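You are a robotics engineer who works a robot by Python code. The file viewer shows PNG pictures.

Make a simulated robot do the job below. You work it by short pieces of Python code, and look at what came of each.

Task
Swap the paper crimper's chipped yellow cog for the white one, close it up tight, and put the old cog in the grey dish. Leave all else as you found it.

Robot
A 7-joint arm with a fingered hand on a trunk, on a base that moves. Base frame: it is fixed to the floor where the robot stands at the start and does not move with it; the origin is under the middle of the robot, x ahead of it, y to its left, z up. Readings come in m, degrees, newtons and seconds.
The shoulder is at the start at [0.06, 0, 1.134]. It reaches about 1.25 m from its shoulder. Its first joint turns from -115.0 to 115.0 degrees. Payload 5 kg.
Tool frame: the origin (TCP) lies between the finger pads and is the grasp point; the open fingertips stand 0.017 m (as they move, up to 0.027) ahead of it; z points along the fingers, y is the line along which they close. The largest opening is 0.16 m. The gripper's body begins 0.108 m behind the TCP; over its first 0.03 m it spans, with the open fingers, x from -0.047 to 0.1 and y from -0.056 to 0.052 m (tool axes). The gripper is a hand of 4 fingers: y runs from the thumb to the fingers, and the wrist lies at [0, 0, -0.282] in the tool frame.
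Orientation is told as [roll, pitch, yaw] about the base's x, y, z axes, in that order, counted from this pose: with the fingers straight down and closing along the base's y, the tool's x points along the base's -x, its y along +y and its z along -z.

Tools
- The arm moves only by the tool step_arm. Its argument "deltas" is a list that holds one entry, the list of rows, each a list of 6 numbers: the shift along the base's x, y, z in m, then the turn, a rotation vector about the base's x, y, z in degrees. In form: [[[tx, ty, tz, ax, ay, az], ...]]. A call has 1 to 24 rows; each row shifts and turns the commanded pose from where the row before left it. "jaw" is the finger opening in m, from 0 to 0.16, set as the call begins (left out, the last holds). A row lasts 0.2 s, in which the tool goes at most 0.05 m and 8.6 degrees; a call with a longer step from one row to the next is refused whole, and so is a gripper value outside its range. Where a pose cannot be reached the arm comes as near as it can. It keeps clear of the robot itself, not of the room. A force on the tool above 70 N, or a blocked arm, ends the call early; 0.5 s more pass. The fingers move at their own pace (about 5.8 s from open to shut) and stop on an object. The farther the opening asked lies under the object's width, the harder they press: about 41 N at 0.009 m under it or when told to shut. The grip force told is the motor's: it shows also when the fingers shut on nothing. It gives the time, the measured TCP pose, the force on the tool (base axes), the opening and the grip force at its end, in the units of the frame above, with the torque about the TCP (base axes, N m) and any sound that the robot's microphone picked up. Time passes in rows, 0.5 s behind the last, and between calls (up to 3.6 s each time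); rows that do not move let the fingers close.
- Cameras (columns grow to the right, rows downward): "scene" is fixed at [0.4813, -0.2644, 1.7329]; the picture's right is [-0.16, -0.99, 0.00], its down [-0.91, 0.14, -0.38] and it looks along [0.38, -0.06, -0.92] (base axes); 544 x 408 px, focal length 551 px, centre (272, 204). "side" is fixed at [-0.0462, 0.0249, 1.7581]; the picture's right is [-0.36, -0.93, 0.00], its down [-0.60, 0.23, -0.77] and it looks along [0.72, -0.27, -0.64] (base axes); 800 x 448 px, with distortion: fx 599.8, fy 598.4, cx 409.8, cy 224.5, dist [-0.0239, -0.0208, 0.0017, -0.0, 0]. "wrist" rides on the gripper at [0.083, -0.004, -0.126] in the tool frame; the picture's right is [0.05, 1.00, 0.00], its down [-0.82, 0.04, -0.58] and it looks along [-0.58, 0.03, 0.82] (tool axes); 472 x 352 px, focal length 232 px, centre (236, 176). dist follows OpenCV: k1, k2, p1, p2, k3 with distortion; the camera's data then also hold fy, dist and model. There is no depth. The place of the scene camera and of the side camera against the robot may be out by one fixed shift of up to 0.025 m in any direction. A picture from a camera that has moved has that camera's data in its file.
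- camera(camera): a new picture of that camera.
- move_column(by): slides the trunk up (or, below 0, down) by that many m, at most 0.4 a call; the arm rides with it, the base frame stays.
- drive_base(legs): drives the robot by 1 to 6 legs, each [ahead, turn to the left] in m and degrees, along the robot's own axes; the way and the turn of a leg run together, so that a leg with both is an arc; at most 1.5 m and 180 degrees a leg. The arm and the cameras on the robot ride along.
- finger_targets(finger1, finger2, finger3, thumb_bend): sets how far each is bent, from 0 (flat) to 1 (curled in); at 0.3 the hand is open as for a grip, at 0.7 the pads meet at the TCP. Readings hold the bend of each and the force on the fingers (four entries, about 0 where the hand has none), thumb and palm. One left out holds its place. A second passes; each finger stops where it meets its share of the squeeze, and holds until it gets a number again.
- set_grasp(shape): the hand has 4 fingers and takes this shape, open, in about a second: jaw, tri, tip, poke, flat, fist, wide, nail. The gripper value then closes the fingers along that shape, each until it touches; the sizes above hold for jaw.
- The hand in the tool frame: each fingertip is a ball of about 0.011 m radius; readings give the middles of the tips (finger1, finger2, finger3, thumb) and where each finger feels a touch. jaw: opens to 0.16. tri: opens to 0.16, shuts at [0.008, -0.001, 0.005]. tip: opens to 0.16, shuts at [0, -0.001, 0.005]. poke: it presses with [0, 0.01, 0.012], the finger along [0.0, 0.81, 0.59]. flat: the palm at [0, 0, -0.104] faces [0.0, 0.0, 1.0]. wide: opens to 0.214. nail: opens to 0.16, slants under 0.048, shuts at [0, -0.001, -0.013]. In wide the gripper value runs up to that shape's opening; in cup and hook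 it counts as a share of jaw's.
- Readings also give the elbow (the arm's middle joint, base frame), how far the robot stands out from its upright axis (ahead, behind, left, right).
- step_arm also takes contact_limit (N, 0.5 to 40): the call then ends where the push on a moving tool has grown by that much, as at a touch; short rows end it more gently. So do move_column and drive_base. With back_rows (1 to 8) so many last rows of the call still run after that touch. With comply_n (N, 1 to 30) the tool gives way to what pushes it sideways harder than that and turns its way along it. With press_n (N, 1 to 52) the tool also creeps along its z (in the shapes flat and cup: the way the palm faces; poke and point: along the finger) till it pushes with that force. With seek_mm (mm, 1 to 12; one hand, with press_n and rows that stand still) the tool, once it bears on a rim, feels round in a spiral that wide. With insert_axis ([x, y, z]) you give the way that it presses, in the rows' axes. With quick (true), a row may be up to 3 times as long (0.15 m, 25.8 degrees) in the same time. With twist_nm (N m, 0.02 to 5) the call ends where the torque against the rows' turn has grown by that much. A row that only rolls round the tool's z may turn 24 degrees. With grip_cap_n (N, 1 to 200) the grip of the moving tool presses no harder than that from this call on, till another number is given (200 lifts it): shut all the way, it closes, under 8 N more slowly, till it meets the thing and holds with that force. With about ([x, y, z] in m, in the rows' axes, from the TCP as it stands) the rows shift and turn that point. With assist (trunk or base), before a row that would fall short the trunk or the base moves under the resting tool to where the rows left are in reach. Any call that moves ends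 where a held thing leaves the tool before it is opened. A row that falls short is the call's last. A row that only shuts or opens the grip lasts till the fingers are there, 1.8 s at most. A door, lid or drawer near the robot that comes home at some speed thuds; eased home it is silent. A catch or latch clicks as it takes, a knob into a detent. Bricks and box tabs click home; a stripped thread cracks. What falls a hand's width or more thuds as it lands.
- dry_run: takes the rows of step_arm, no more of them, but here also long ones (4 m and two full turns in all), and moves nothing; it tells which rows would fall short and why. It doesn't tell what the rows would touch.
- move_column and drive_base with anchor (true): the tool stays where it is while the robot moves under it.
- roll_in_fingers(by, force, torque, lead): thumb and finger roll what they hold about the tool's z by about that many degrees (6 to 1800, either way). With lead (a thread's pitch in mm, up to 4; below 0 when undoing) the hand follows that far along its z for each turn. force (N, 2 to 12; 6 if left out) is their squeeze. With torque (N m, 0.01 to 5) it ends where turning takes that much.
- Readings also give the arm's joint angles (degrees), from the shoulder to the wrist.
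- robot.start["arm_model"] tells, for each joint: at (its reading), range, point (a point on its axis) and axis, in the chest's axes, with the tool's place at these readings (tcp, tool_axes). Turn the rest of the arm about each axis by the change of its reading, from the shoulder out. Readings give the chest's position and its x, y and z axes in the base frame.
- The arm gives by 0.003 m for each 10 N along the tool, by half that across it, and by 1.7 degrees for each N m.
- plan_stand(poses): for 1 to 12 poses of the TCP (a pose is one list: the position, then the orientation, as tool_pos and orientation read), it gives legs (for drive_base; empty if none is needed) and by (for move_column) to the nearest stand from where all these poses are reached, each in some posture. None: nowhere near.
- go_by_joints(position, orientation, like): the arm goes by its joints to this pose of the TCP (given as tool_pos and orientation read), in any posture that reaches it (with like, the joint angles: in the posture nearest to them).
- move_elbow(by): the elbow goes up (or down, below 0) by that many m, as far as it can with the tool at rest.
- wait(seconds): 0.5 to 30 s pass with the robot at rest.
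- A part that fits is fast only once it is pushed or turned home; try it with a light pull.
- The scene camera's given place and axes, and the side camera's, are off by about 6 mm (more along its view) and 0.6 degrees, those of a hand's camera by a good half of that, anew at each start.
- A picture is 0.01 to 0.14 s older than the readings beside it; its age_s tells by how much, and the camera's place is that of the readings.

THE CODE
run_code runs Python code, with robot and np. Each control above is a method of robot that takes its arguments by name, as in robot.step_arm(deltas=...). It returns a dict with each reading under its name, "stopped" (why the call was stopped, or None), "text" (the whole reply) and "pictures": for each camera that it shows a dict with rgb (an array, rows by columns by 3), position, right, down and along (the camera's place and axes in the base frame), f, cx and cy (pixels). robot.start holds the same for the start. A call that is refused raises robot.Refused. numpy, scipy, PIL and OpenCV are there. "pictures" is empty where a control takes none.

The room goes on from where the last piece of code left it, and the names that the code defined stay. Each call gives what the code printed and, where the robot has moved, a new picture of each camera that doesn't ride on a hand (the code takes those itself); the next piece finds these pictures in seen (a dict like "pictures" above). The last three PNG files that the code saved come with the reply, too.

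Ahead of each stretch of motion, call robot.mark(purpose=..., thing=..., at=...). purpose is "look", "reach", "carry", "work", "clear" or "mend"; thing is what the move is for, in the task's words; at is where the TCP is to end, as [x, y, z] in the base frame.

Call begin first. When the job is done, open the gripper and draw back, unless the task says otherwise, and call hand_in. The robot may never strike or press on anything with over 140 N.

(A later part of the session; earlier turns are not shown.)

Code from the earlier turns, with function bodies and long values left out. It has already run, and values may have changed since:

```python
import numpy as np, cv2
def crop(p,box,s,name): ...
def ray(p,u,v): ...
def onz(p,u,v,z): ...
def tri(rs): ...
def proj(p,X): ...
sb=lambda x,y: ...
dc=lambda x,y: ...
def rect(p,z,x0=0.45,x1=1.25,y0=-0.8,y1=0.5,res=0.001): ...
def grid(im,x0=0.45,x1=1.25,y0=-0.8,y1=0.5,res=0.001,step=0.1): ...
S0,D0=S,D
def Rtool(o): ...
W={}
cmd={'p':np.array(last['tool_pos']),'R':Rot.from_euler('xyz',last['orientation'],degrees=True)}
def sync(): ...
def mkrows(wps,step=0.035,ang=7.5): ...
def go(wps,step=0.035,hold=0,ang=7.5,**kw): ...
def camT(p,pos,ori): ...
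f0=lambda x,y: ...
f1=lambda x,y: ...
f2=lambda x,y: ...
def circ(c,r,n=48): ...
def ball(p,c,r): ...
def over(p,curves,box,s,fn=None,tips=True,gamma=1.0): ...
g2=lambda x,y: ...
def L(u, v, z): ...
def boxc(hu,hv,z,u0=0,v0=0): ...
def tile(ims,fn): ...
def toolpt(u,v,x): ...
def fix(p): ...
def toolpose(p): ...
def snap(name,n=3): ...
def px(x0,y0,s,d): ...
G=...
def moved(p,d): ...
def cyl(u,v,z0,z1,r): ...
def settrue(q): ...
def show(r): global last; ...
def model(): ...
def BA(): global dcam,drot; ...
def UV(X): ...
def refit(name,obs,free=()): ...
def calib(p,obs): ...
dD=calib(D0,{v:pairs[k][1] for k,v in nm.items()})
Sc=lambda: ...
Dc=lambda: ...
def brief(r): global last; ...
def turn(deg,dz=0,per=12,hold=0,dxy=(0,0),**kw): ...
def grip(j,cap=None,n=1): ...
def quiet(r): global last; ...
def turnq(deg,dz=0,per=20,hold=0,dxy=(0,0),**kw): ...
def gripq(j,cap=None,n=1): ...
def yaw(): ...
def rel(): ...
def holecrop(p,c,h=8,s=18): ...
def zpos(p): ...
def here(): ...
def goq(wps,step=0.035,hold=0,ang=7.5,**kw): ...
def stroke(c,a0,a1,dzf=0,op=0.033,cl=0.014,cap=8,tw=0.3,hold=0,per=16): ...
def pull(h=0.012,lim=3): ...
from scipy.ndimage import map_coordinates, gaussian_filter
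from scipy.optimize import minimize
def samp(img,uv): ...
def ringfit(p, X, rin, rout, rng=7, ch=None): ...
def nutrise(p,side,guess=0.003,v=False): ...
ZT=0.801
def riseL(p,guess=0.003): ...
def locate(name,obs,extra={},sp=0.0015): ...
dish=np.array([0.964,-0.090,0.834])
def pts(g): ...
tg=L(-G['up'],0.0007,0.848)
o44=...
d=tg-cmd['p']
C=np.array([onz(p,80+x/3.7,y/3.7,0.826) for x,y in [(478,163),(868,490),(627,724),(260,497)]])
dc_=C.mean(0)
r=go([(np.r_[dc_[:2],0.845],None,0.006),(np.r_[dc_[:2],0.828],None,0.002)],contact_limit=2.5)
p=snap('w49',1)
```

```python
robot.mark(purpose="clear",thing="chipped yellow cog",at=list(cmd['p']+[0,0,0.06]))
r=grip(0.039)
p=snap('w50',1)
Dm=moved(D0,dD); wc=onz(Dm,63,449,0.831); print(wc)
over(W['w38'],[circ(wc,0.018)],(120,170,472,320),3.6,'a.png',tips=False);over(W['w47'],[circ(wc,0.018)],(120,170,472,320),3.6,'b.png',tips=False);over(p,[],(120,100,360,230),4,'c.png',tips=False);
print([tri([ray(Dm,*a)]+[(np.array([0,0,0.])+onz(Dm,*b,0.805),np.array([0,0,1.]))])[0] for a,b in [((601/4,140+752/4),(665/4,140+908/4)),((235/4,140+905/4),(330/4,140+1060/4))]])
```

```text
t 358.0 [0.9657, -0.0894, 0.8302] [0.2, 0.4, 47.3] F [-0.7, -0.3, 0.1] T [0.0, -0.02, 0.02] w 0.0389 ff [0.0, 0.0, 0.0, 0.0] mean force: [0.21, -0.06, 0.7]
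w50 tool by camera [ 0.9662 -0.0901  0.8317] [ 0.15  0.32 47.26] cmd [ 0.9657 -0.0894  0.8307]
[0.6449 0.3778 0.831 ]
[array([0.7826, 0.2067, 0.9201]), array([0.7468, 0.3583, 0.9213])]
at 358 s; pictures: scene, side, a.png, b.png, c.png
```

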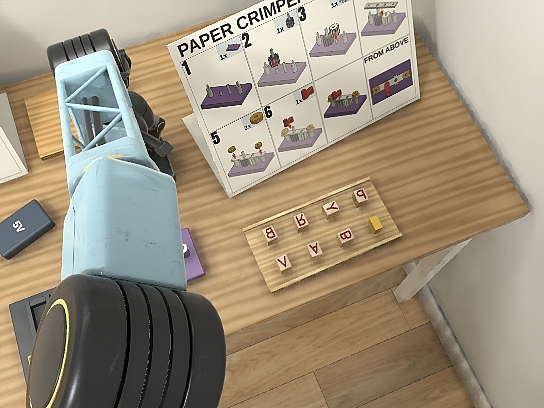

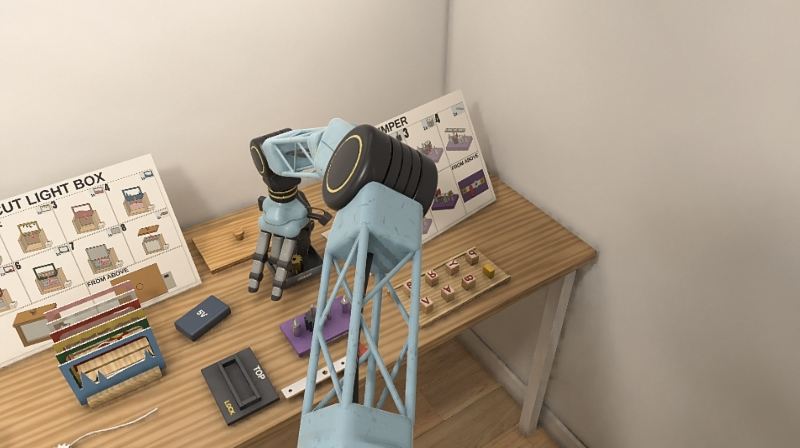

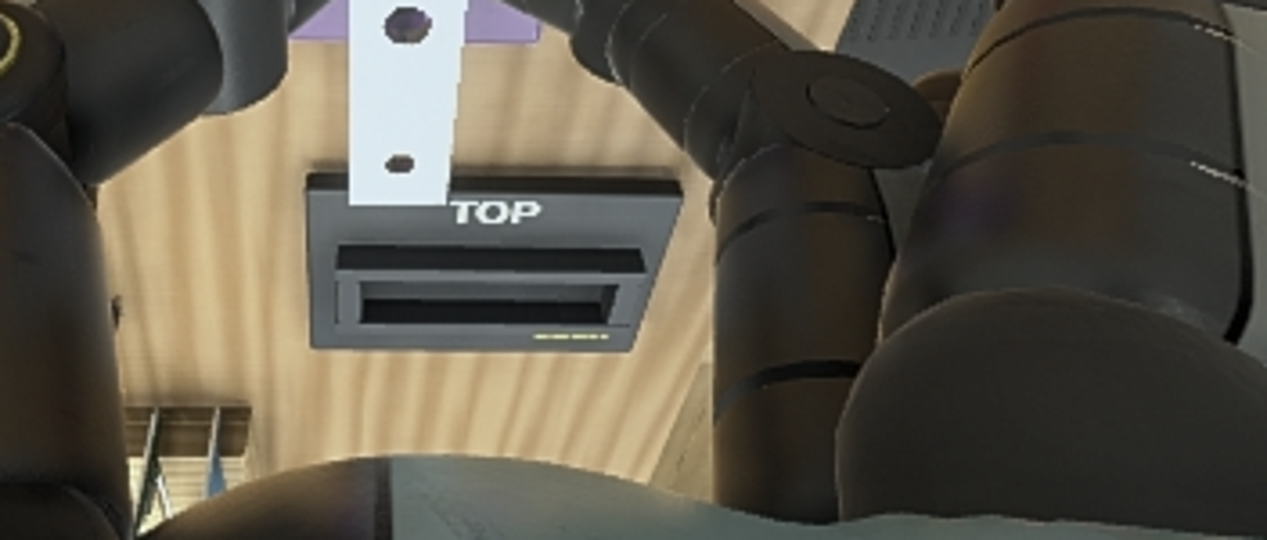

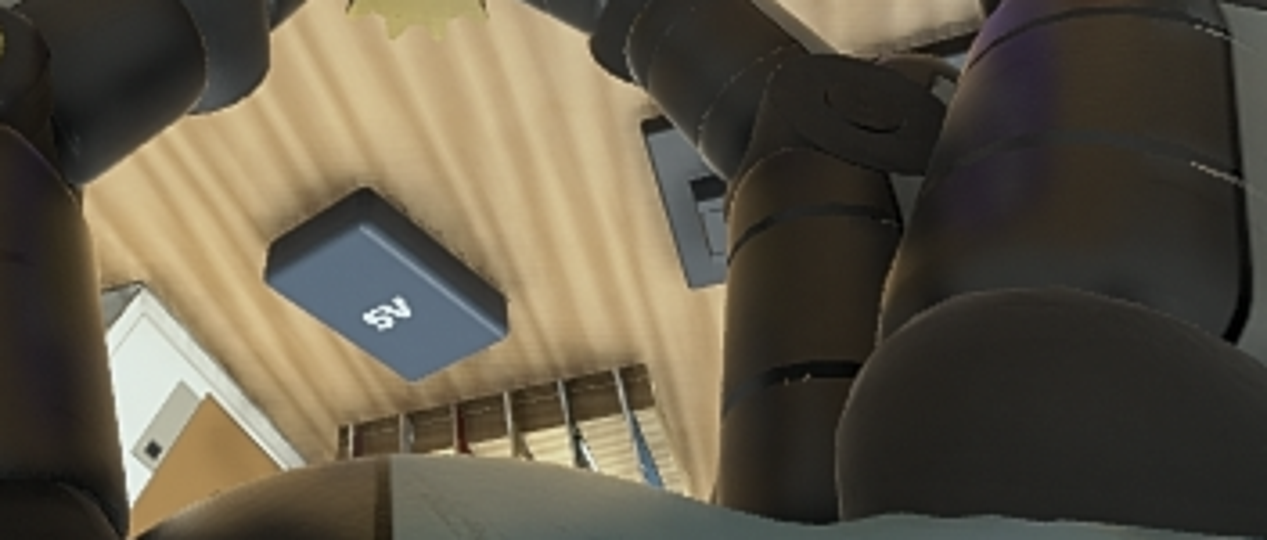

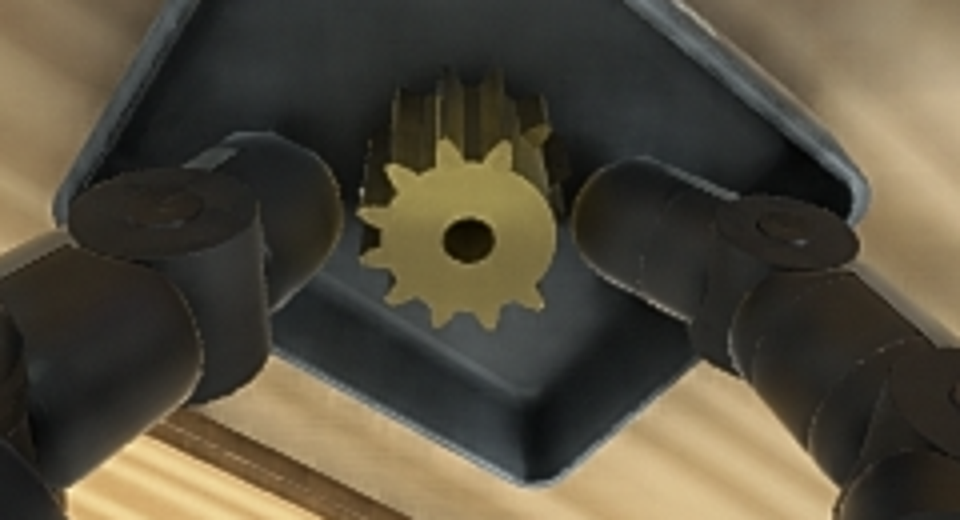

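```python
here()
r=go([(cmd['p']+[0,0,0.03],None,0.015)])
robot.mark(purpose="reach",thing="white cog",at=[0.645,0.378,0.83])
r=go([([0.93,-0.07,0.93],50),([0.74,0.09,0.965],80),([0.655,0.32,0.96],100)],step=0.04,jaw=0.05)
p=snap('w51',2); over(p,[circ(wc,0.018)],(0,0,472,320),2.7,'a.png',tips=False);
```

```text
time_s: 358.8 | tool_pos: [0.9657, -0.0904, 0.8612] | orientation: [0.2, 0.4, 47.3] | contact_force: [0.0, 0.0, 0.1] | ft_torque: [-0.01, 0.0, 0.02] | gripper_width: 0.0389 | grip_force: 0.0 | finger forces: [0.1, 0.0, 0.0, 0.0, 0.0, 0.1] | fingertips: [[0.0298, 0.1243, -0.0152], [0.0002, 0.0302, 0.0068], [-0.0301, 0.1221, -0.0123], [0.0003, -0.0319, 0.0042]] | joint angles: [48.9, 64.5, 41.3, 66.3, -41.8, 63.8, -123.2] | joints allow a turn about the tool's z of: [340.0, -50.0]
time_s: 362.5 | tool_pos: [0.6541, 0.3211, 0.9589] | orientation: [0.0, 0.2, 99.7] | contact_force: [0.4, 0.1, 0.8] | ft_torque: [0.01, 0.01, 0.0] | gripper_width: 0.0495 | grip_force: 0.1 | finger forces: [0.0, 0.1, 0.0, 0.1, 0.1, 0.0] | fingertips: [[0.0298, 0.1243, -0.0152], [0.0, 0.0354, 0.0057], [-0.0294, 0.1253, -0.015], [-0.0003, -0.0364, 0.0032]] | joint angles: [35.7, 42.1, 59.1, 111.7, -45.9, 53.7, -122.4] | joints allow a turn about the tool's z of: [360.0, -60.0]
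w51 tool by camera [0.6542 0.3225 0.9592] [-0.03  0.2  99.71] cmd [0.655 0.32  0.96 ]
at 363 s; pictures: scene, side, a.png
```

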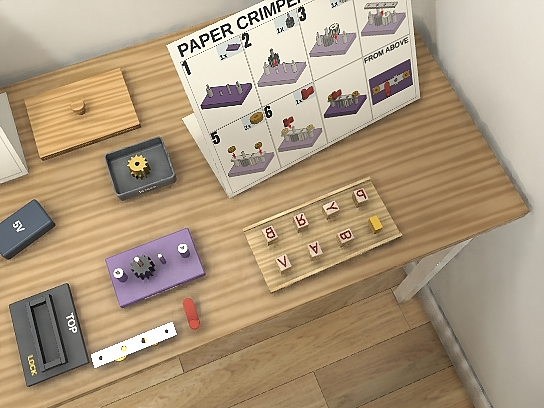

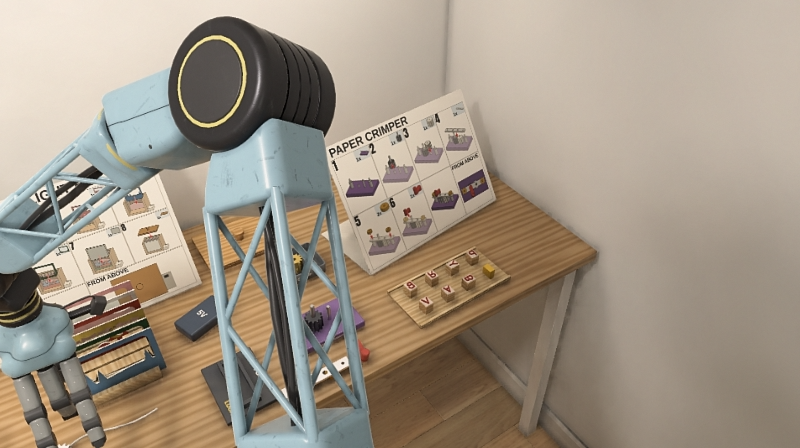

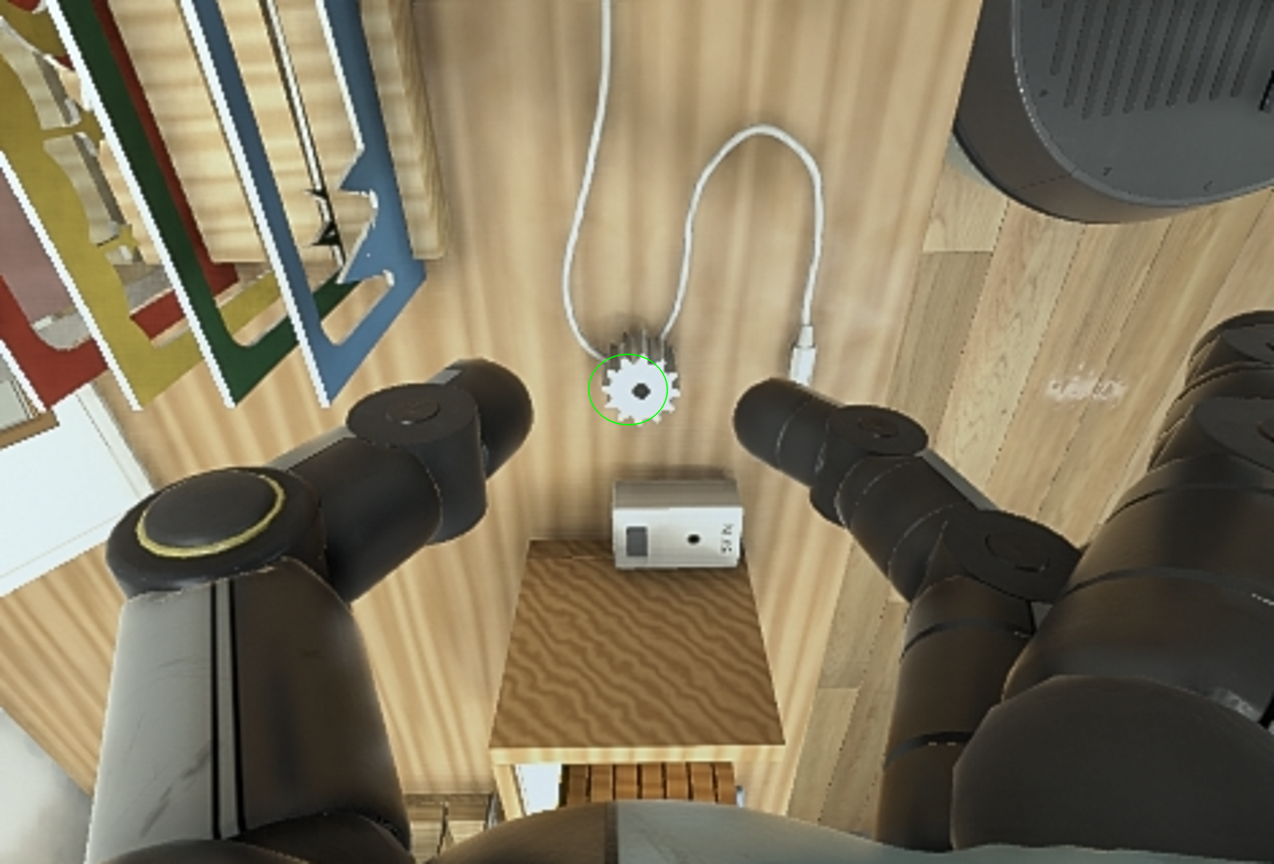

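```python
f=lambda x,y,z:onz(p,x/2.7,y/2.7,z)
wc=f(641,391,0.831); print('cog',wc)
print('box wall bottom',f(530,541,ZT),f(745,550,ZT),'socket',f(613,481,ZT),f(738,480,ZT),'rack top',f(326,406,0.92),'rack bottom',f(426,262,0.805),'plug',f(803,370,ZT),f(806,330,ZT),'edge',f(915,280,ZT))
for z in (0.9,0.92,0.94): print(f(490,750,z))
def gear(c,ph,rt=0.0183,rr=0.0143):
    P_=[]
    for k in range(13):
        for da,r_ in((-8.5,rr),(-1.8,rt),(1.8,rt),(8.5,rr)):
            a=np.radians(ph+30*k+da);P_.append(np.array(c)+[r_*np.cos(a),r_*np.sin(a),0])
    return np.array(P_[:49])
tile([over(p,[],(200,105,270,170),9,tips=False),over(p,[circ(wc,0.0183),circ(wc-[0,0,0.03],0.0183)],(200,105,270,170),9,tips=False)],'a.png')
```

```text
cog [0.6387 0.3768 0.831 ]
box wall bottom [0.6778 0.5051 0.801 ] [0.5486 0.4839 0.801 ] socket [0.6377 0.4505 0.801 ] [0.5691 0.4346 0.801 ] rack top [0.7422 0.3577 0.92  ] rack bottom [0.7432 0.3482 0.805 ] plug [0.5583 0.3627 0.801 ] [0.5647 0.3425 0.801 ] edge [0.5246 0.3087 0.801 ]
[0.6779 0.5663 0.9   ]
[0.6772 0.5324 0.92  ]
[0.6765 0.4986 0.94  ]
at 363 s; pictures: a.png
```

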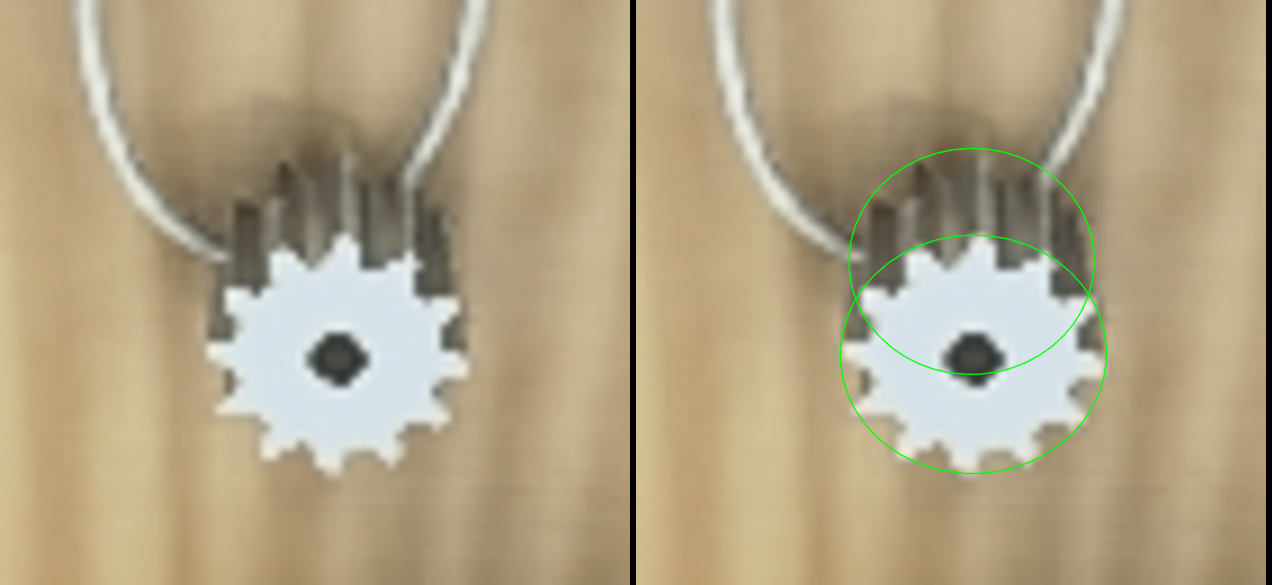

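```python
def gearfit(p,c,bright=True,free_z=False,mask=None,rng=0.004):
    g=gaussian_filter(p['rgb'].astype(float),(0.6,0.6,0))
    def score(x,ph):
        cc=np.array([x[0],x[1],c[2]]);a=np.radians(ph+30*np.arange(12));b=a+np.radians(15)
        ring=lambda an,r_:proj(p,cc+r_*np.stack([np.cos(an),np.sin(an),0*an],1))
        col=lambda uv:np.stack([samp(g[...,k],uv) for k in range(3)],1)
        face=np.median(col(ring(a,0.010)),0)
        d=lambda uv:np.minimum(np.linalg.norm(col(uv)-face,axis=1),90)
        return (d(ring(a,0.0155))+d(ring(a,0.017))+d(ring(b,0.0135))-d(ring(b,0.0155))-d(ring(b,0.017))-d(ring(a,0.0195))).mean()
    best=min((score(c[:2]+[dx,dy],ph),dx,dy,ph) for dx in np.arange(-rng,rng+1e-4,0.001) for dy in np.arange(-rng,rng+1e-4,0.001) for ph in range(0,30,5))
    s=minimize(lambda x:score(c[:2]+x[:2]/1000,x[2]*3),[best[1]*1000,best[2]*1000,best[3]/3],method='Powell')
    return np.r_[c[:2]+s.x[:2]/1000,c[2]],(s.x[2]*3)%30,s.fun
wc,ph,sc=gearfit(p,wc); print(wc,ph,sc)
yw=ph+15+90
r=go([(np.r_[wc[:2],0.905],yw),(np.r_[wc[:2],0.86],yw,0.015)],step=0.02)
p=snap('w52',2); wc2,ph2,sc=gearfit(p,wc); print(wc2,ph2,sc)
over(p,[gear(wc2,ph2),circ(wc2-[0,0,0.03],0.0183)],(130,60,340,220),5.5,'a.png');
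```

```text
[0.6385 0.3771 0.831 ] 9.343287154536664 -186.17678475822333
time_s: 364.6 | tool_pos: [0.6363, 0.3768, 0.8581] | orientation: [-0.2, 0.2, 114.2] | contact_force: [0.1, -0.9, 0.4] | ft_torque: [-0.02, 0.01, -0.03] | gripper_width: 0.0495 | grip_force: 0.2 | finger forces: [0.0, 0.0, 0.0, 0.0, 0.0, 0.0] | fingertips: [[0.0298, 0.1243, -0.0152], [0.0, 0.0354, 0.0057], [-0.0294, 0.1253, -0.015], [-0.0003, -0.0364, 0.0032]] | joint angles: [26.2, 51.6, 53.7, 111.1, -57.2, 49.0, -124.3] | joints allow a turn about the tool's z of: [360.0, -50.0]
w52 tool by camera [0.6383 0.3789 0.8608] [ -0.25   0.1  114.16] cmd [0.6385 0.3771 0.86  ]
[0.64   0.3781 0.831 ] 9.358775064065712 -212.75811967351035
at 365 s; pictures: scene, side, a.png
```

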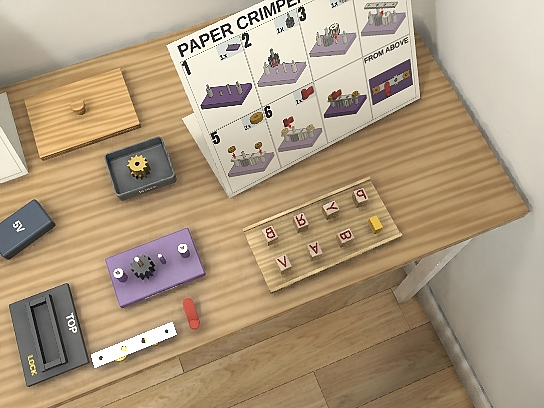

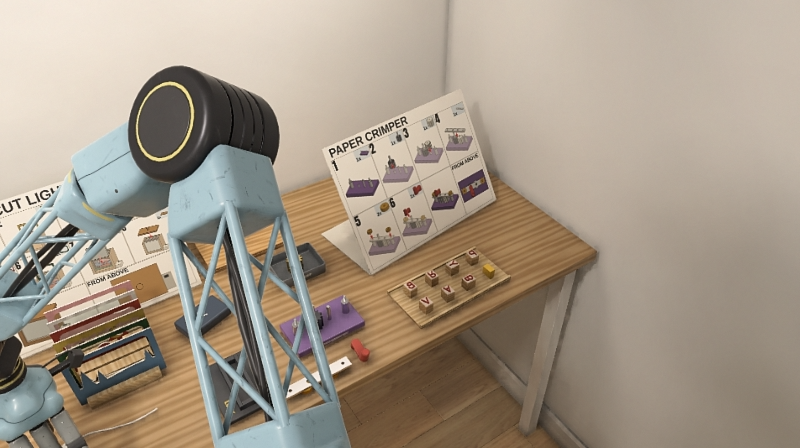

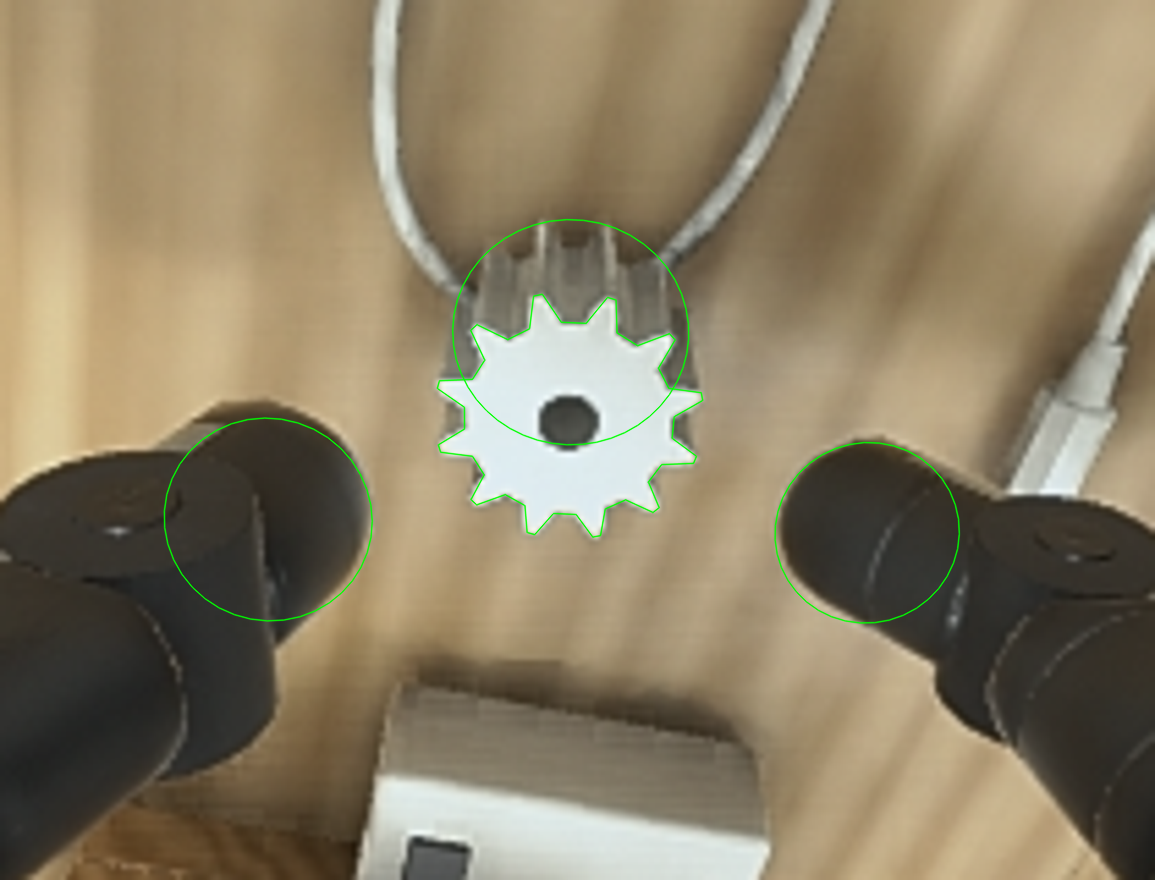

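```python
settrue(p)
ty=cmd['R'].apply([0,1,0])
tg=np.r_[wc2[:2],0.8305]+0.0005*ty*[1,1,0]
robot.mark(purpose="reach",thing="white cog",at=list(tg))
r=go([(tg,ph2+105)],step=0.006,contact_limit=4)
p=snap('w53',1); c,ph3,_=gearfit(p,wc2); t,R=toolpose(p); d=R.T@(c-t); print('cog in tool',d,ph3)
settrue(p); e=(c+0.0005*ty-t)*[1,1,0]*0.7
r=go([(cmd['p']+e,None)],jaw=0.02,grip_cap_n=8,hold=6)
p=snap('w54',1)
robot.mark(purpose="carry",thing="white cog",at=list(L(-G['up'],0,0.846)))
r=go([(cmd['p']+[0,0,0.03],None)],step=0.008)
p=snap('w55',2); tile([over(W['w54'],[],(160,50,320,210),3.8,tips=False),over(p,[],(160,50,320,210),3.8,tips=False)],'a.png')
```

```text
time_s: 366.2 | tool_pos: [0.6396, 0.3766, 0.8282] | orientation: [0.1, 0.0, 114.4] | contact_force: [-1.1, 0.9, 0.4] | ft_torque: [-0.01, 0.04, -0.02] | gripper_width: 0.0495 | grip_force: 0.1 | finger forces: [0.1, 0.0, 0.0, 0.0, 0.0, 0.0] | fingertips: [[0.0298, 0.1243, -0.0152], [0.0, 0.0354, 0.0057], [-0.0294, 0.1253, -0.015], [-0.0003, -0.0364, 0.0032]] | joint angles: [24.9, 53.9, 51.3, 110.5, -59.3, 47.2, -123.6] | joints allow a turn about the tool's z of: [360.0, -50.0]
w53 tool by camera [0.6417 0.3774 0.8284] [ -0.09  -0.04 114.33] cmd [0.6395 0.3779 0.8305]
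cog in tool [-0.0002  0.0015 -0.0026] 10.524729550712753
time_s: 368.1 | tool_pos: [0.6381, 0.3755, 0.829] | orientation: [0.0, 0.0, 114.4] | contact_force: [0.7, -0.3, 0.6] | mean force: [0.05, 0.3, 0.13] | ft_torque: [-0.01, -0.03, 0.01] | gripper_width: 0.0308 | grip_force: 8.3 | finger forces: [0.0, 6.6, 0.1, 0.0, 6.6, 0.1] | fingertips: [[0.03, 0.1001, 0.0022], [-0.0003, 0.0251, 0.0062], [-0.0303, 0.0995, 0.003], [0.0002, -0.0275, 0.0033]] | touch: [-, [0.0017, 0.0186, 0.0056], -, [0.0019, -0.0188, 0.0042]] | joint angles: [24.9, 53.7, 51.3, 110.8, -59.3, 47.1, -123.4] | joints allow a turn about the tool's z of: [360.0, -50.0]
w54 tool by camera [0.6381 0.3761 0.8296] [ -0.05  -0.03 114.3 ] cmd [0.6403 0.377  0.8284]
time_s: 369.3 | tool_pos: [0.6382, 0.3759, 0.8599] | orientation: [0.0, 0.0, 114.4] | contact_force: [0.7, -0.5, 1.2] | ft_torque: [-0.02, -0.01, 0.01] | gripper_width: 0.0308 | grip_force: 8.1 | finger forces: [0.0, 6.7, 0.1, 0.0, 6.6, 0.0] | fingertips: [[0.0303, 0.0953, 0.0046], [-0.0003, 0.0251, 0.0062], [-0.0299, 0.0959, 0.0041], [0.0002, -0.0275, 0.0033]] | touch: [-, [0.0016, 0.0182, 0.0057], -, [0.0017, -0.0175, 0.0044]] | joint angles: [26.3, 51.4, 53.5, 110.9, -56.5, 49.0, -125.2] | joints allow a turn about the tool's z of: [360.0, -50.0]
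w55 tool by camera [0.6386 0.3773 0.8603] [  0.     0.04 114.35] cmd [0.6403 0.377  0.8584]
at 369 s; pictures: scene, side, a.png
```

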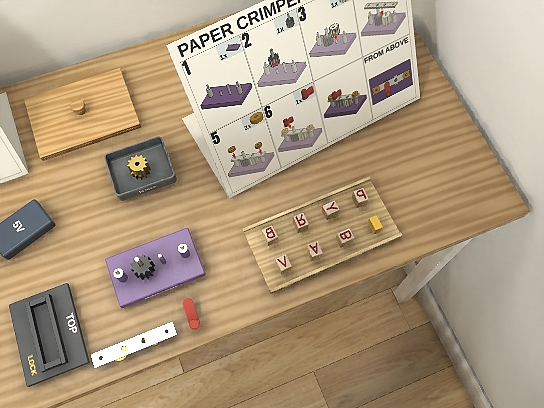

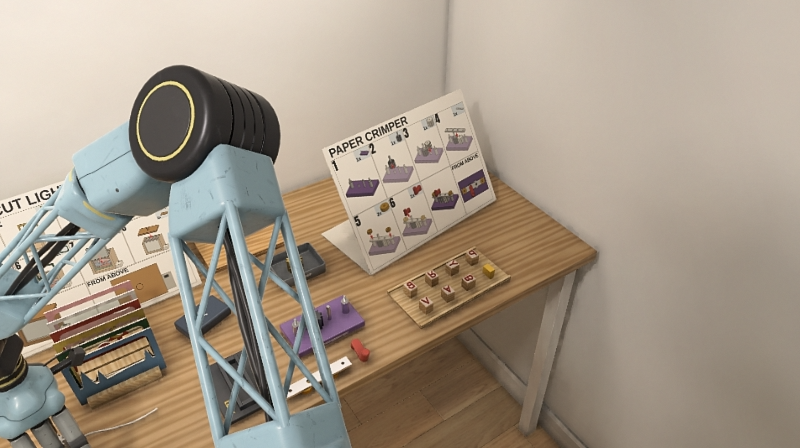

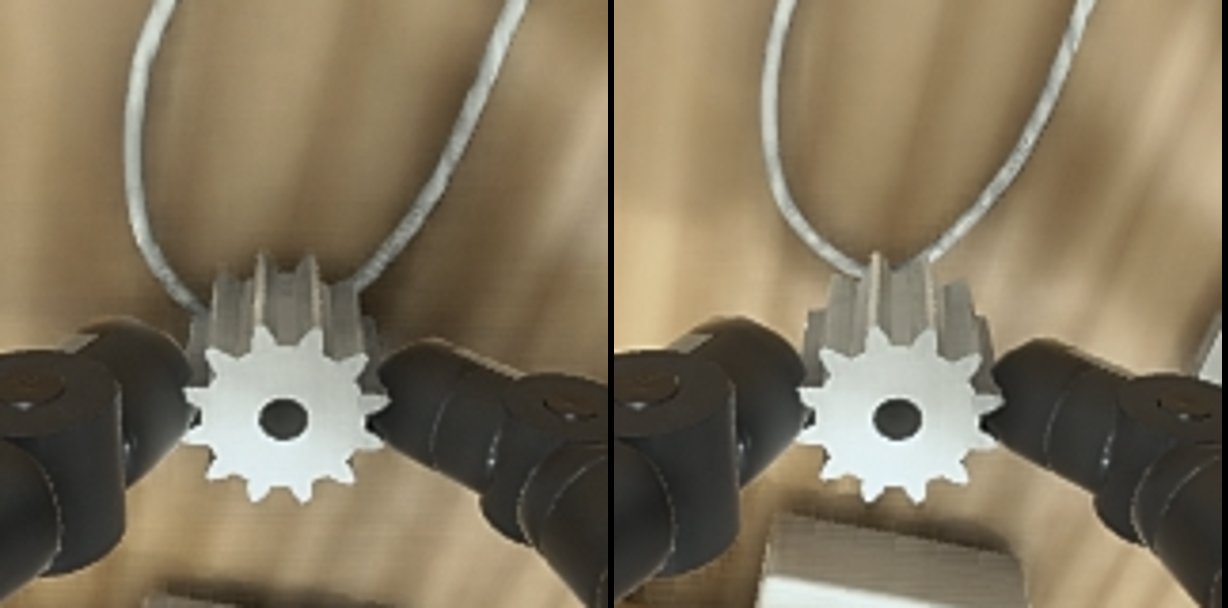

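```python
c,ph4,_=gearfit(W['w54'],wc2); t,R=toolpose(W['w54']); cog_t=R.T@(c-t); cog_ph=ph4-114.3; print(cog_t,cog_ph%30)
here()
r=go([([0.628,0.36,0.90],110),([0.645,0.2,0.935],104),([0.73,0.0,0.935],102),(L(-G['up'],0,0.925),103.6),(L(-G['up'],0,0.912),103.6,0.007)],step=0.04)
p=snap('w56',2); over(p,[],(150,0,320,240),4.5,'b.png',tips=False);
```

```text
[-0.0003  0.0004 -0.0014] 15.989133261167169
time_s: 373.6 | tool_pos: [0.7816, -0.1221, 0.9094] | orientation: [0.3, -0.1, 103.6] | contact_force: [0.3, -0.8, -0.3] | ft_torque: [0.01, -0.03, 0.02] | gripper_width: 0.0308 | grip_force: 8.0 | finger forces: [0.1, 6.6, 0.0, 0.1, 6.6, 0.0] | fingertips: [[0.0303, 0.0953, 0.0046], [-0.0003, 0.0251, 0.0062], [-0.0299, 0.0959, 0.0041], [0.0002, -0.0275, 0.0033]] | touch: [-, [0.0016, 0.0187, 0.006], -, [0.0022, -0.0177, 0.0047]] | joint angles: [71.7, 52.0, 55.8, 100.9, -51.1, 56.8, -168.3] | joints allow a turn about the tool's z of: [360.0, -10.0]
w56 tool by camera [ 0.7832 -0.1217  0.911 ] [  0.27  -0.21 103.58] cmd [ 0.7811 -0.1202  0.912 ]
at 374 s; pictures: scene, side, b.png
```

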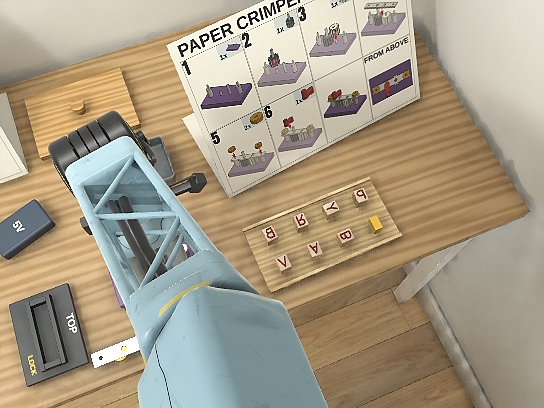

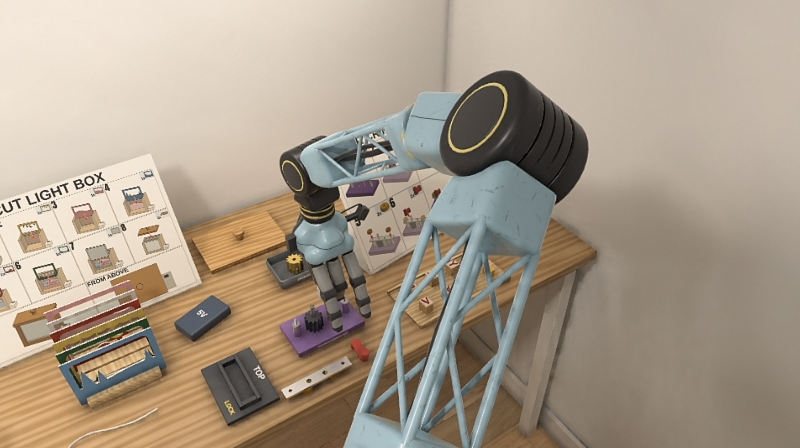

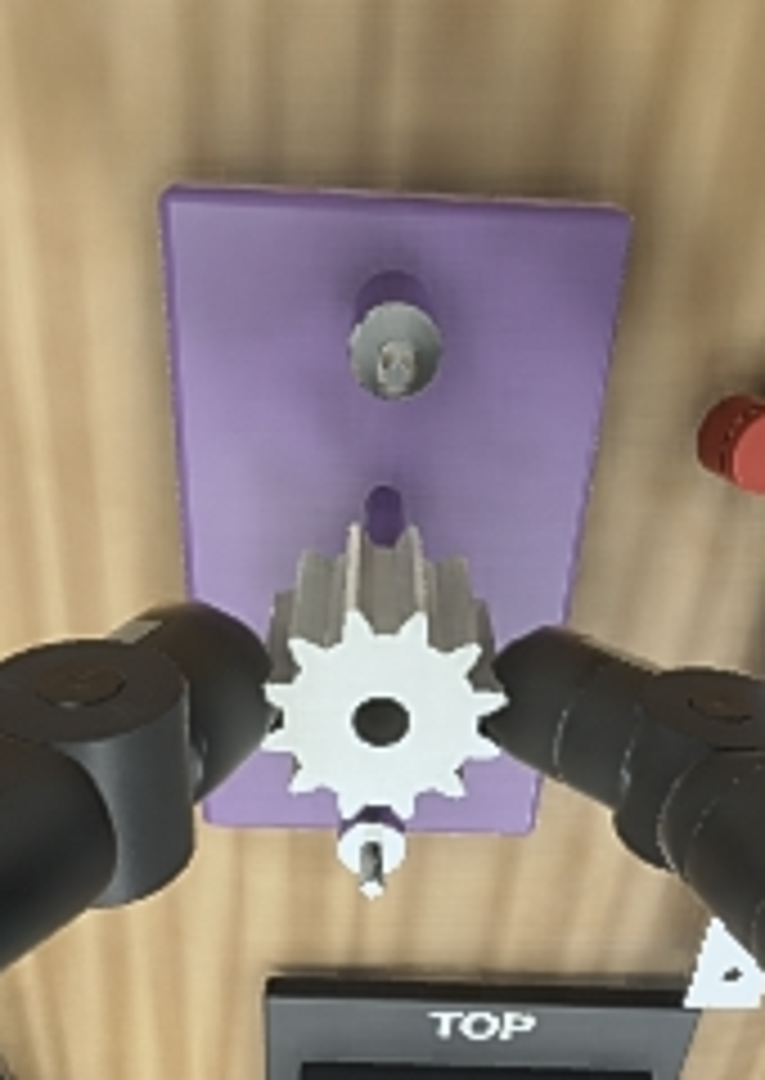

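```python
def circfit(p,X,r_,rng=5,arc=(0,360),rfree=True):
    g=gaussian_filter(p['rgb'].astype(float),(0.5,0.5,0))
    a=np.radians(np.linspace(arc[0],arc[1],48,endpoint=False)+G['a']+90); U=np.stack([np.cos(a),np.sin(a),0*a],1)
    def f(x):
        rr=r_+(x[2]*0.0007 if rfree else 0)
        A=proj(p,X+(rr-0.0005)*U)+x[:2,None];B=proj(p,X+(rr+0.0005)*U)+x[:2,None]
        return -np.sqrt(np.maximum(samp(g[...,1],A)-samp(g[...,1],B),0)+4).mean()
    c=min((f(np.array([x,y,0.])),x,y) for x in np.arange(-rng,rng+.1,0.5) for y in np.arange(-rng,rng+.1,0.5))
    x0=np.array([c[1],c[2],0.]); s=minimize(f,x0,method='Nelder-Mead',options=dict(xatol=0.01,initial_simplex=x0+np.r_[np.zeros((1,3)),0.4*np.eye(3)]))
    return proj(p,X)+s.x[:2],r_+s.x[2]*0.0007
def posts(name,v=False):
    p=W[name];Pt=pts(G)
    a,ra=circfit(p,Pt['pR'],0.008,arc=(40,320),rng=7);b,rb=circfit(p,Pt['pL'],0.008,rng=6)
    if v: print(name,a,ra,b,rb)
    return dict(pR=a,pL=b)
for k in ('w43','w44','w45','w46'):
    q=locate(k,posts(k,True),sp=0.003)
    t,R=toolpose(q); z=0.8475 if k!='w46' else t[2]+dz45
    if k=='w45': dz45=0.8475-t[2]
    c,ph_,_=gearfit(q,L(-G['up'],0,z),rng=0.002); print('   yellow',UV(c),ph_)
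    if k!='w46': c,ph_,_=gearfit(q,L(G['up'],0,z),rng=0.002); print('   black',UV(c),ph_)
c,ph_,_=gearfit(W['w47'],L(G['up'],0,0.8475)); print('black w47',UV(c),ph_)
q=locate('w56',posts('w56',True),sp=0.003)
t,R=toolpose(q); c,ph_,_=gearfit(q,t+R@cog_t,rng=0.001); print('white',UV(c),ph_,R.T@(c-t))
def model2(): return [circ(pts(G)[k],0.008) for k in('pL','pR')]+cyl(-G['up'],0,G['z0'],G['zp'],0.004)+[boxc(G['Bl'],G['Bw'],G['z0'])]
over(q,model2()+[gear(c,ph_),gear(c+R@[0,0,0.03],ph_)],(150,0,320,240),4.5,'b.png',tips=False);
```

```text
w43 [240.9325  93.573 ] 0.007806973110761267 [229.349  215.9749] 0.007720184767350336
true tool [ 0.7828 -0.1226  0.8724] uvz [-0.0194  0.0011  0.8724] shift [ 0.0002 -0.0013  0.0004] cost 0.5
   yellow [-0.0162 -0.0002  0.8475] 28.608130553546392
   black [ 0.0184 -0.0003  0.8475] 13.057443619621502
w44 [243.2014  98.0447] 0.007806589725262724 [228.7049 232.6986] 0.007783214052942268
true tool [ 0.7819 -0.1185  0.8492] uvz [-0.0153  0.0012  0.8492] shift [ 0.0003 -0.0017  0.0006] cost 2.0
   yellow [-0.0161 -0.      0.8475] 29.081838871644543
   black [ 0.0187 -0.0002  0.8475] 14.537561042914177
w45 [242.7458 100.0788] 0.007799792711889159 [228.6131 233.5926] 0.007843733780524942
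true tool [ 0.7821 -0.1197  0.8493] uvz [-0.0164  0.0011  0.8493] shift [ 0.0001 -0.0021  0.0017] cost 2.2
   yellow [-0.0153 -0.0007  0.8475] 29.379674053095602
   black [ 0.019  -0.0002  0.8475] 12.083077120840027
w46 [240.9636  90.2752] 0.007746755149281913 [228.1838 217.5569] 0.007728061807662196
true tool [ 0.7813 -0.1194  0.867 ] uvz [-0.016   0.0004  0.867 ] shift [-0.0002 -0.0018  0.0017] cost 2.0
   yellow [-0.0148 -0.0009  0.8652] 0.27475061818036195
black w47 [ 0.0181 -0.0006  0.8475] 18.626428551048406
w56 [237.9498  78.0327] 0.007748707170805852 [232.5658 188.8397] 0.007884358429125386
true tool [ 0.7828 -0.1221  0.9109] uvz [-0.0189  0.0013  0.9109] shift [-0.0004 -0.0003 -0.0001] cost 0.7
white [-0.0185  0.0013  0.9123] 29.24925303074391 [-0.0004 -0.     -0.0014]
at 374 s; pictures: b.png
```

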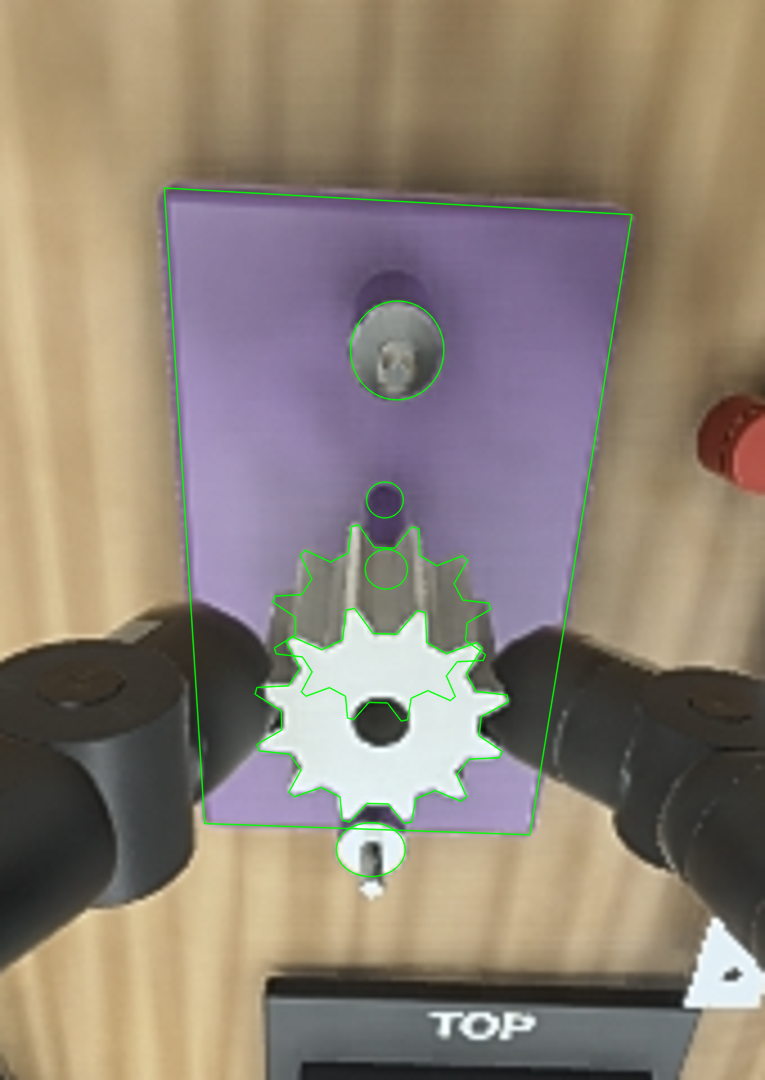

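```python
def gearfit3(p,c,ph,teeth=range(12)):
    g=gaussian_filter(p['rgb'].astype(float),(0.5,0.5,0))[...,1]
    def f(x):
        cc=c+x[:3]/1000;o=0
        Gm=gear(cc,ph+x[3]*3)
        A=[];N=[]
        for i in range(48):
            if i//4 not in teeth: continue
            a,b=Gm[i],Gm[i+1];d=(b-a)/np.linalg.norm(b-a);n=np.array([d[1],-d[0],0])
            for s_ in ((0.5,) if i%4==1 else (0.3,0.7)): A.append(a+s_*(b-a));N.append(n)
        A=np.array(A);N=np.array(N)
        return -(samp(g,proj(p,A-0.0004*N))-samp(g,proj(p,A+0.0004*N))).mean()
    s=minimize(f,np.zeros(4),method='Nelder-Mead',options=dict(xatol=0.01,initial_simplex=np.r_[np.zeros((1,4)),0.7*np.eye(4)]))
    return c+s.x[:3]/1000,ph+s.x[3]*3
for k in ('w43','w44'):
    qq=locate(k,posts(k),sp=0.003); c_,ph_=gearfit3(qq,L(-0.0161,0,0.8475),-1,teeth=[0,1,2,3,4,9,10,11]); print('  ',UV(c_),ph_)
q=locate('w56',posts('w56'),sp=0.003);t,R=toolpose(q)
c_,ph_=gearfit3(q,c,29.2); print(UV(c_),ph_,R.T@(c_-t))
```

```text
true tool [ 0.7828 -0.1226  0.8724] uvz [-0.0194  0.0011  0.8724] shift [ 0.0002 -0.0013  0.0004] cost 0.5
   [-0.0175 -0.0002  0.85  ] 0.31074556207935533
true tool [ 0.7819 -0.1185  0.8492] uvz [-0.0153  0.0012  0.8492] shift [ 0.0003 -0.0017  0.0006] cost 2.0
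   [-0.0173 -0.0001  0.8499] 0.352092366886136
true tool [ 0.7828 -0.1221  0.9109] uvz [-0.0189  0.0013  0.9109] shift [-0.0004 -0.0003 -0.0001] cost 0.7
[-0.0177  0.0011  0.9108] 28.869273401160147 [-0.0012  0.0001  0.0001]
at 374 s; pictures: none, as the robot has not moved
```

```python
pin=L(-0.0171,-0.0001,0)
r=go([(np.r_[pin[:2],0.903],100.5),(np.r_[pin[:2],0.891],None)],step=0.004)
p=snap('w57',1); q=locate('w57',posts('w57'),sp=0.003)
over(q,model2(),(150,0,320,240),4.5,'b.png',tips=False);
```

```text
time_s: 375.1 | tool_pos: [0.7798, -0.1193, 0.8913] | orientation: [0.0, 0.0, 100.6] | contact_force: [0.1, 0.1, -0.8] | ft_torque: [-0.02, -0.01, 0.0] | gripper_width: 0.0308 | grip_force: 8.5 | finger forces: [0.1, 6.6, 0.0, 0.0, 6.6, 0.0] | fingertips: [[0.0303, 0.0953, 0.0046], [-0.0003, 0.0251, 0.0062], [-0.0299, 0.0959, 0.0041], [0.0002, -0.0275, 0.0033]] | touch: [-, [0.0023, 0.0187, 0.0064], -, [0.0022, -0.0178, 0.0038]] | joint angles: [70.8, 52.3, 53.9, 102.0, -52.0, 54.2, -164.3] | joints allow a turn about the tool's z of: [360.0, -20.0]
w57 tool by camera [ 0.7807 -0.1188  0.8918] [ -0.08  -0.05 100.54] cmd [ 0.7811 -0.1206  0.891 ]
true tool [ 0.7797 -0.1197  0.8927] uvz [-0.0158 -0.0012  0.8927] shift [-0.001  -0.0009  0.0009] cost 0.3
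at 375 s; pictures: scene, side, b.png
```

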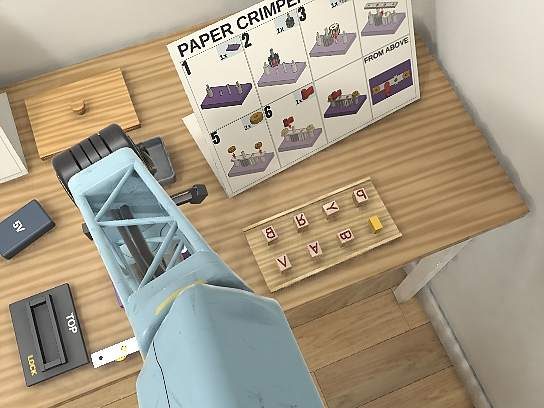

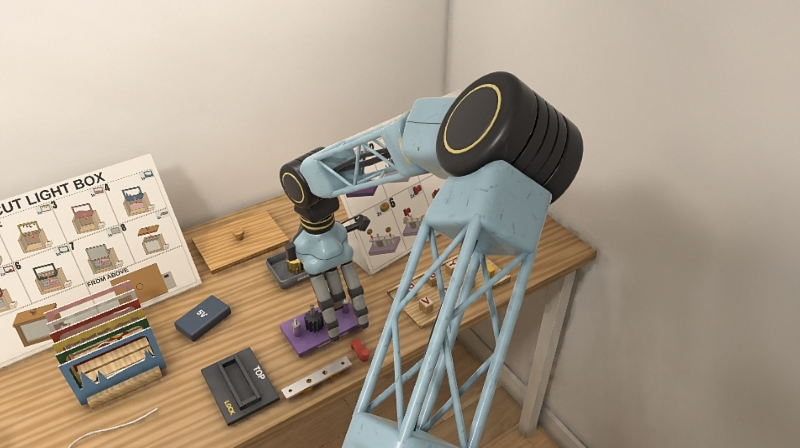

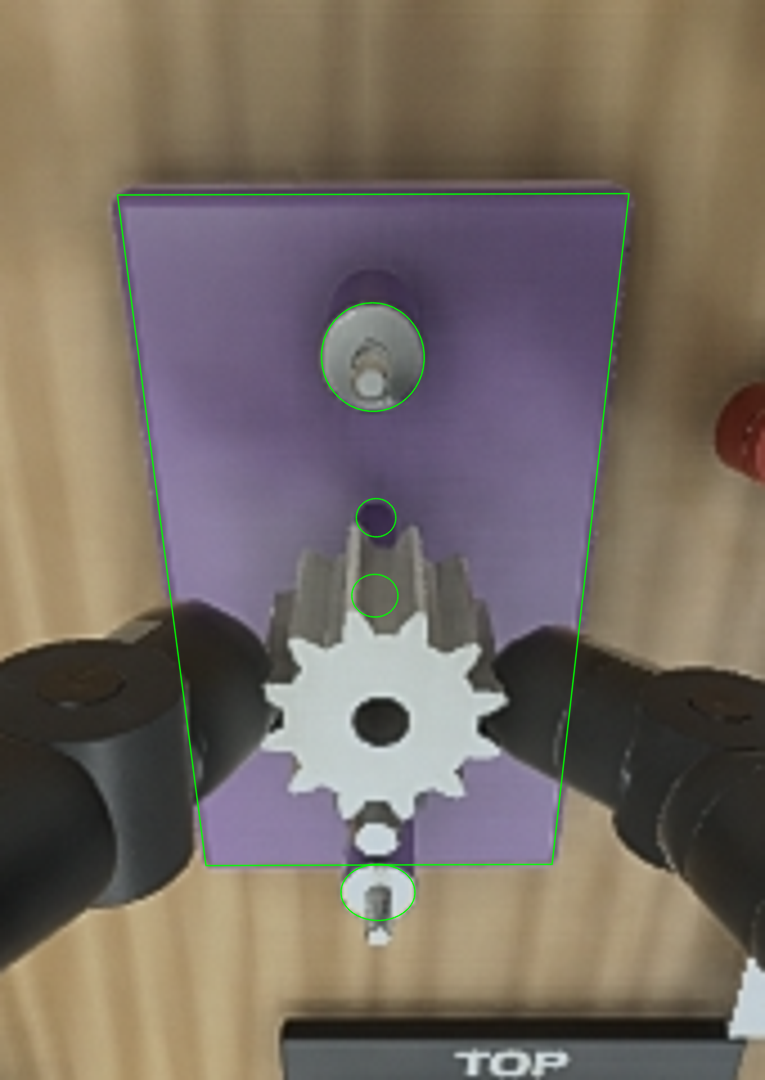

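```python
def nudge(tg,z,g=0.7,step=0.003,ori=None,**kw):
    e=(np.array(tg[:2])-cmd['p'][:2])*g
    r=goq([(np.r_[cmd['p'][:2]+e,z],ori)],step=step,**kw); brief(r); return r
r=nudge(pin,0.886)
p=snap('w58',1); q=locate('w58',posts('w58'),sp=0.003)
```

```text
t 376.0 [0.7807, -0.1208, 0.882] [0.0, 0.0, 100.5] F [-0.3, 0.5, 0.1] T [-0.02, -0.03, -0.02] w 0.0308 ff [0.1, 6.5, 0.1, 6.6] touch: [-, [0.0015, 0.0177, 0.0057], -, [0.0022, -0.0185, 0.0036]]
w58 tool by camera [ 0.7814 -0.1193  0.8841] [ -0.05  -0.04 100.52] cmd [ 0.7807 -0.1203  0.886 ]
true tool [ 0.7813 -0.1206  0.8847] uvz [-0.0172  0.0001  0.8847] shift [-0.0002 -0.0013  0.0006] cost 1.0
at 376 s; pictures: scene, side
```

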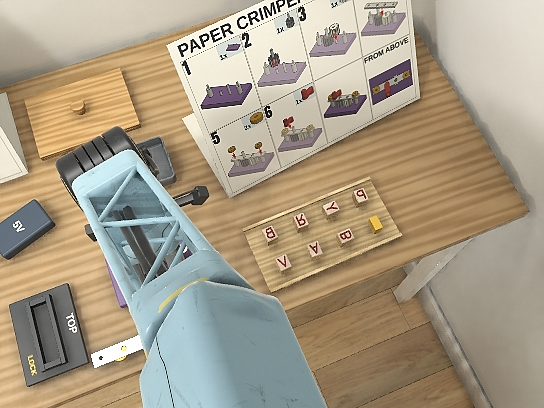

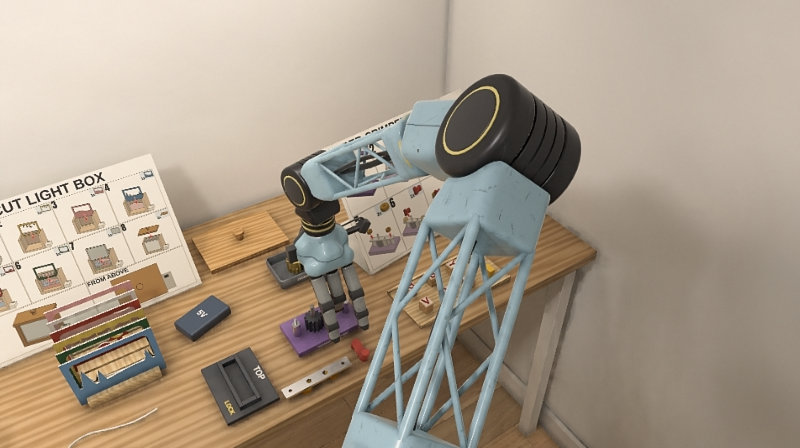

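```python
r=nudge(pin,0.868,g=0,step=0.002,contact_limit=2.5)
p=snap('w59',1); q=locate('w59',posts('w59'),sp=0.003)
over(q,model2(),(150,0,320,250),4.3,'b.png',tips=False);
```

```text
t 378.3 [0.7807, -0.1207, 0.8676] [0.0, 0.0, 100.6] F [0.0, 0.0, -0.2] T [-0.03, 0.0, -0.02] w 0.0308 ff [0.1, 6.8, 0.0, 6.5] touch: [-, [0.0022, 0.0184, 0.0064], -, [0.0022, -0.0186, 0.0034]]
w59 tool by camera [ 0.7807 -0.1201  0.8686] [ -0.1   -0.01 100.61] cmd [ 0.7813 -0.1206  0.868 ]
true tool [ 0.7815 -0.1213  0.8692] uvz [-0.0179  0.0001  0.8692] shift [ 0.0006 -0.0012  0.0006] cost 1.0
at 378 s; pictures: scene, side, b.png
```

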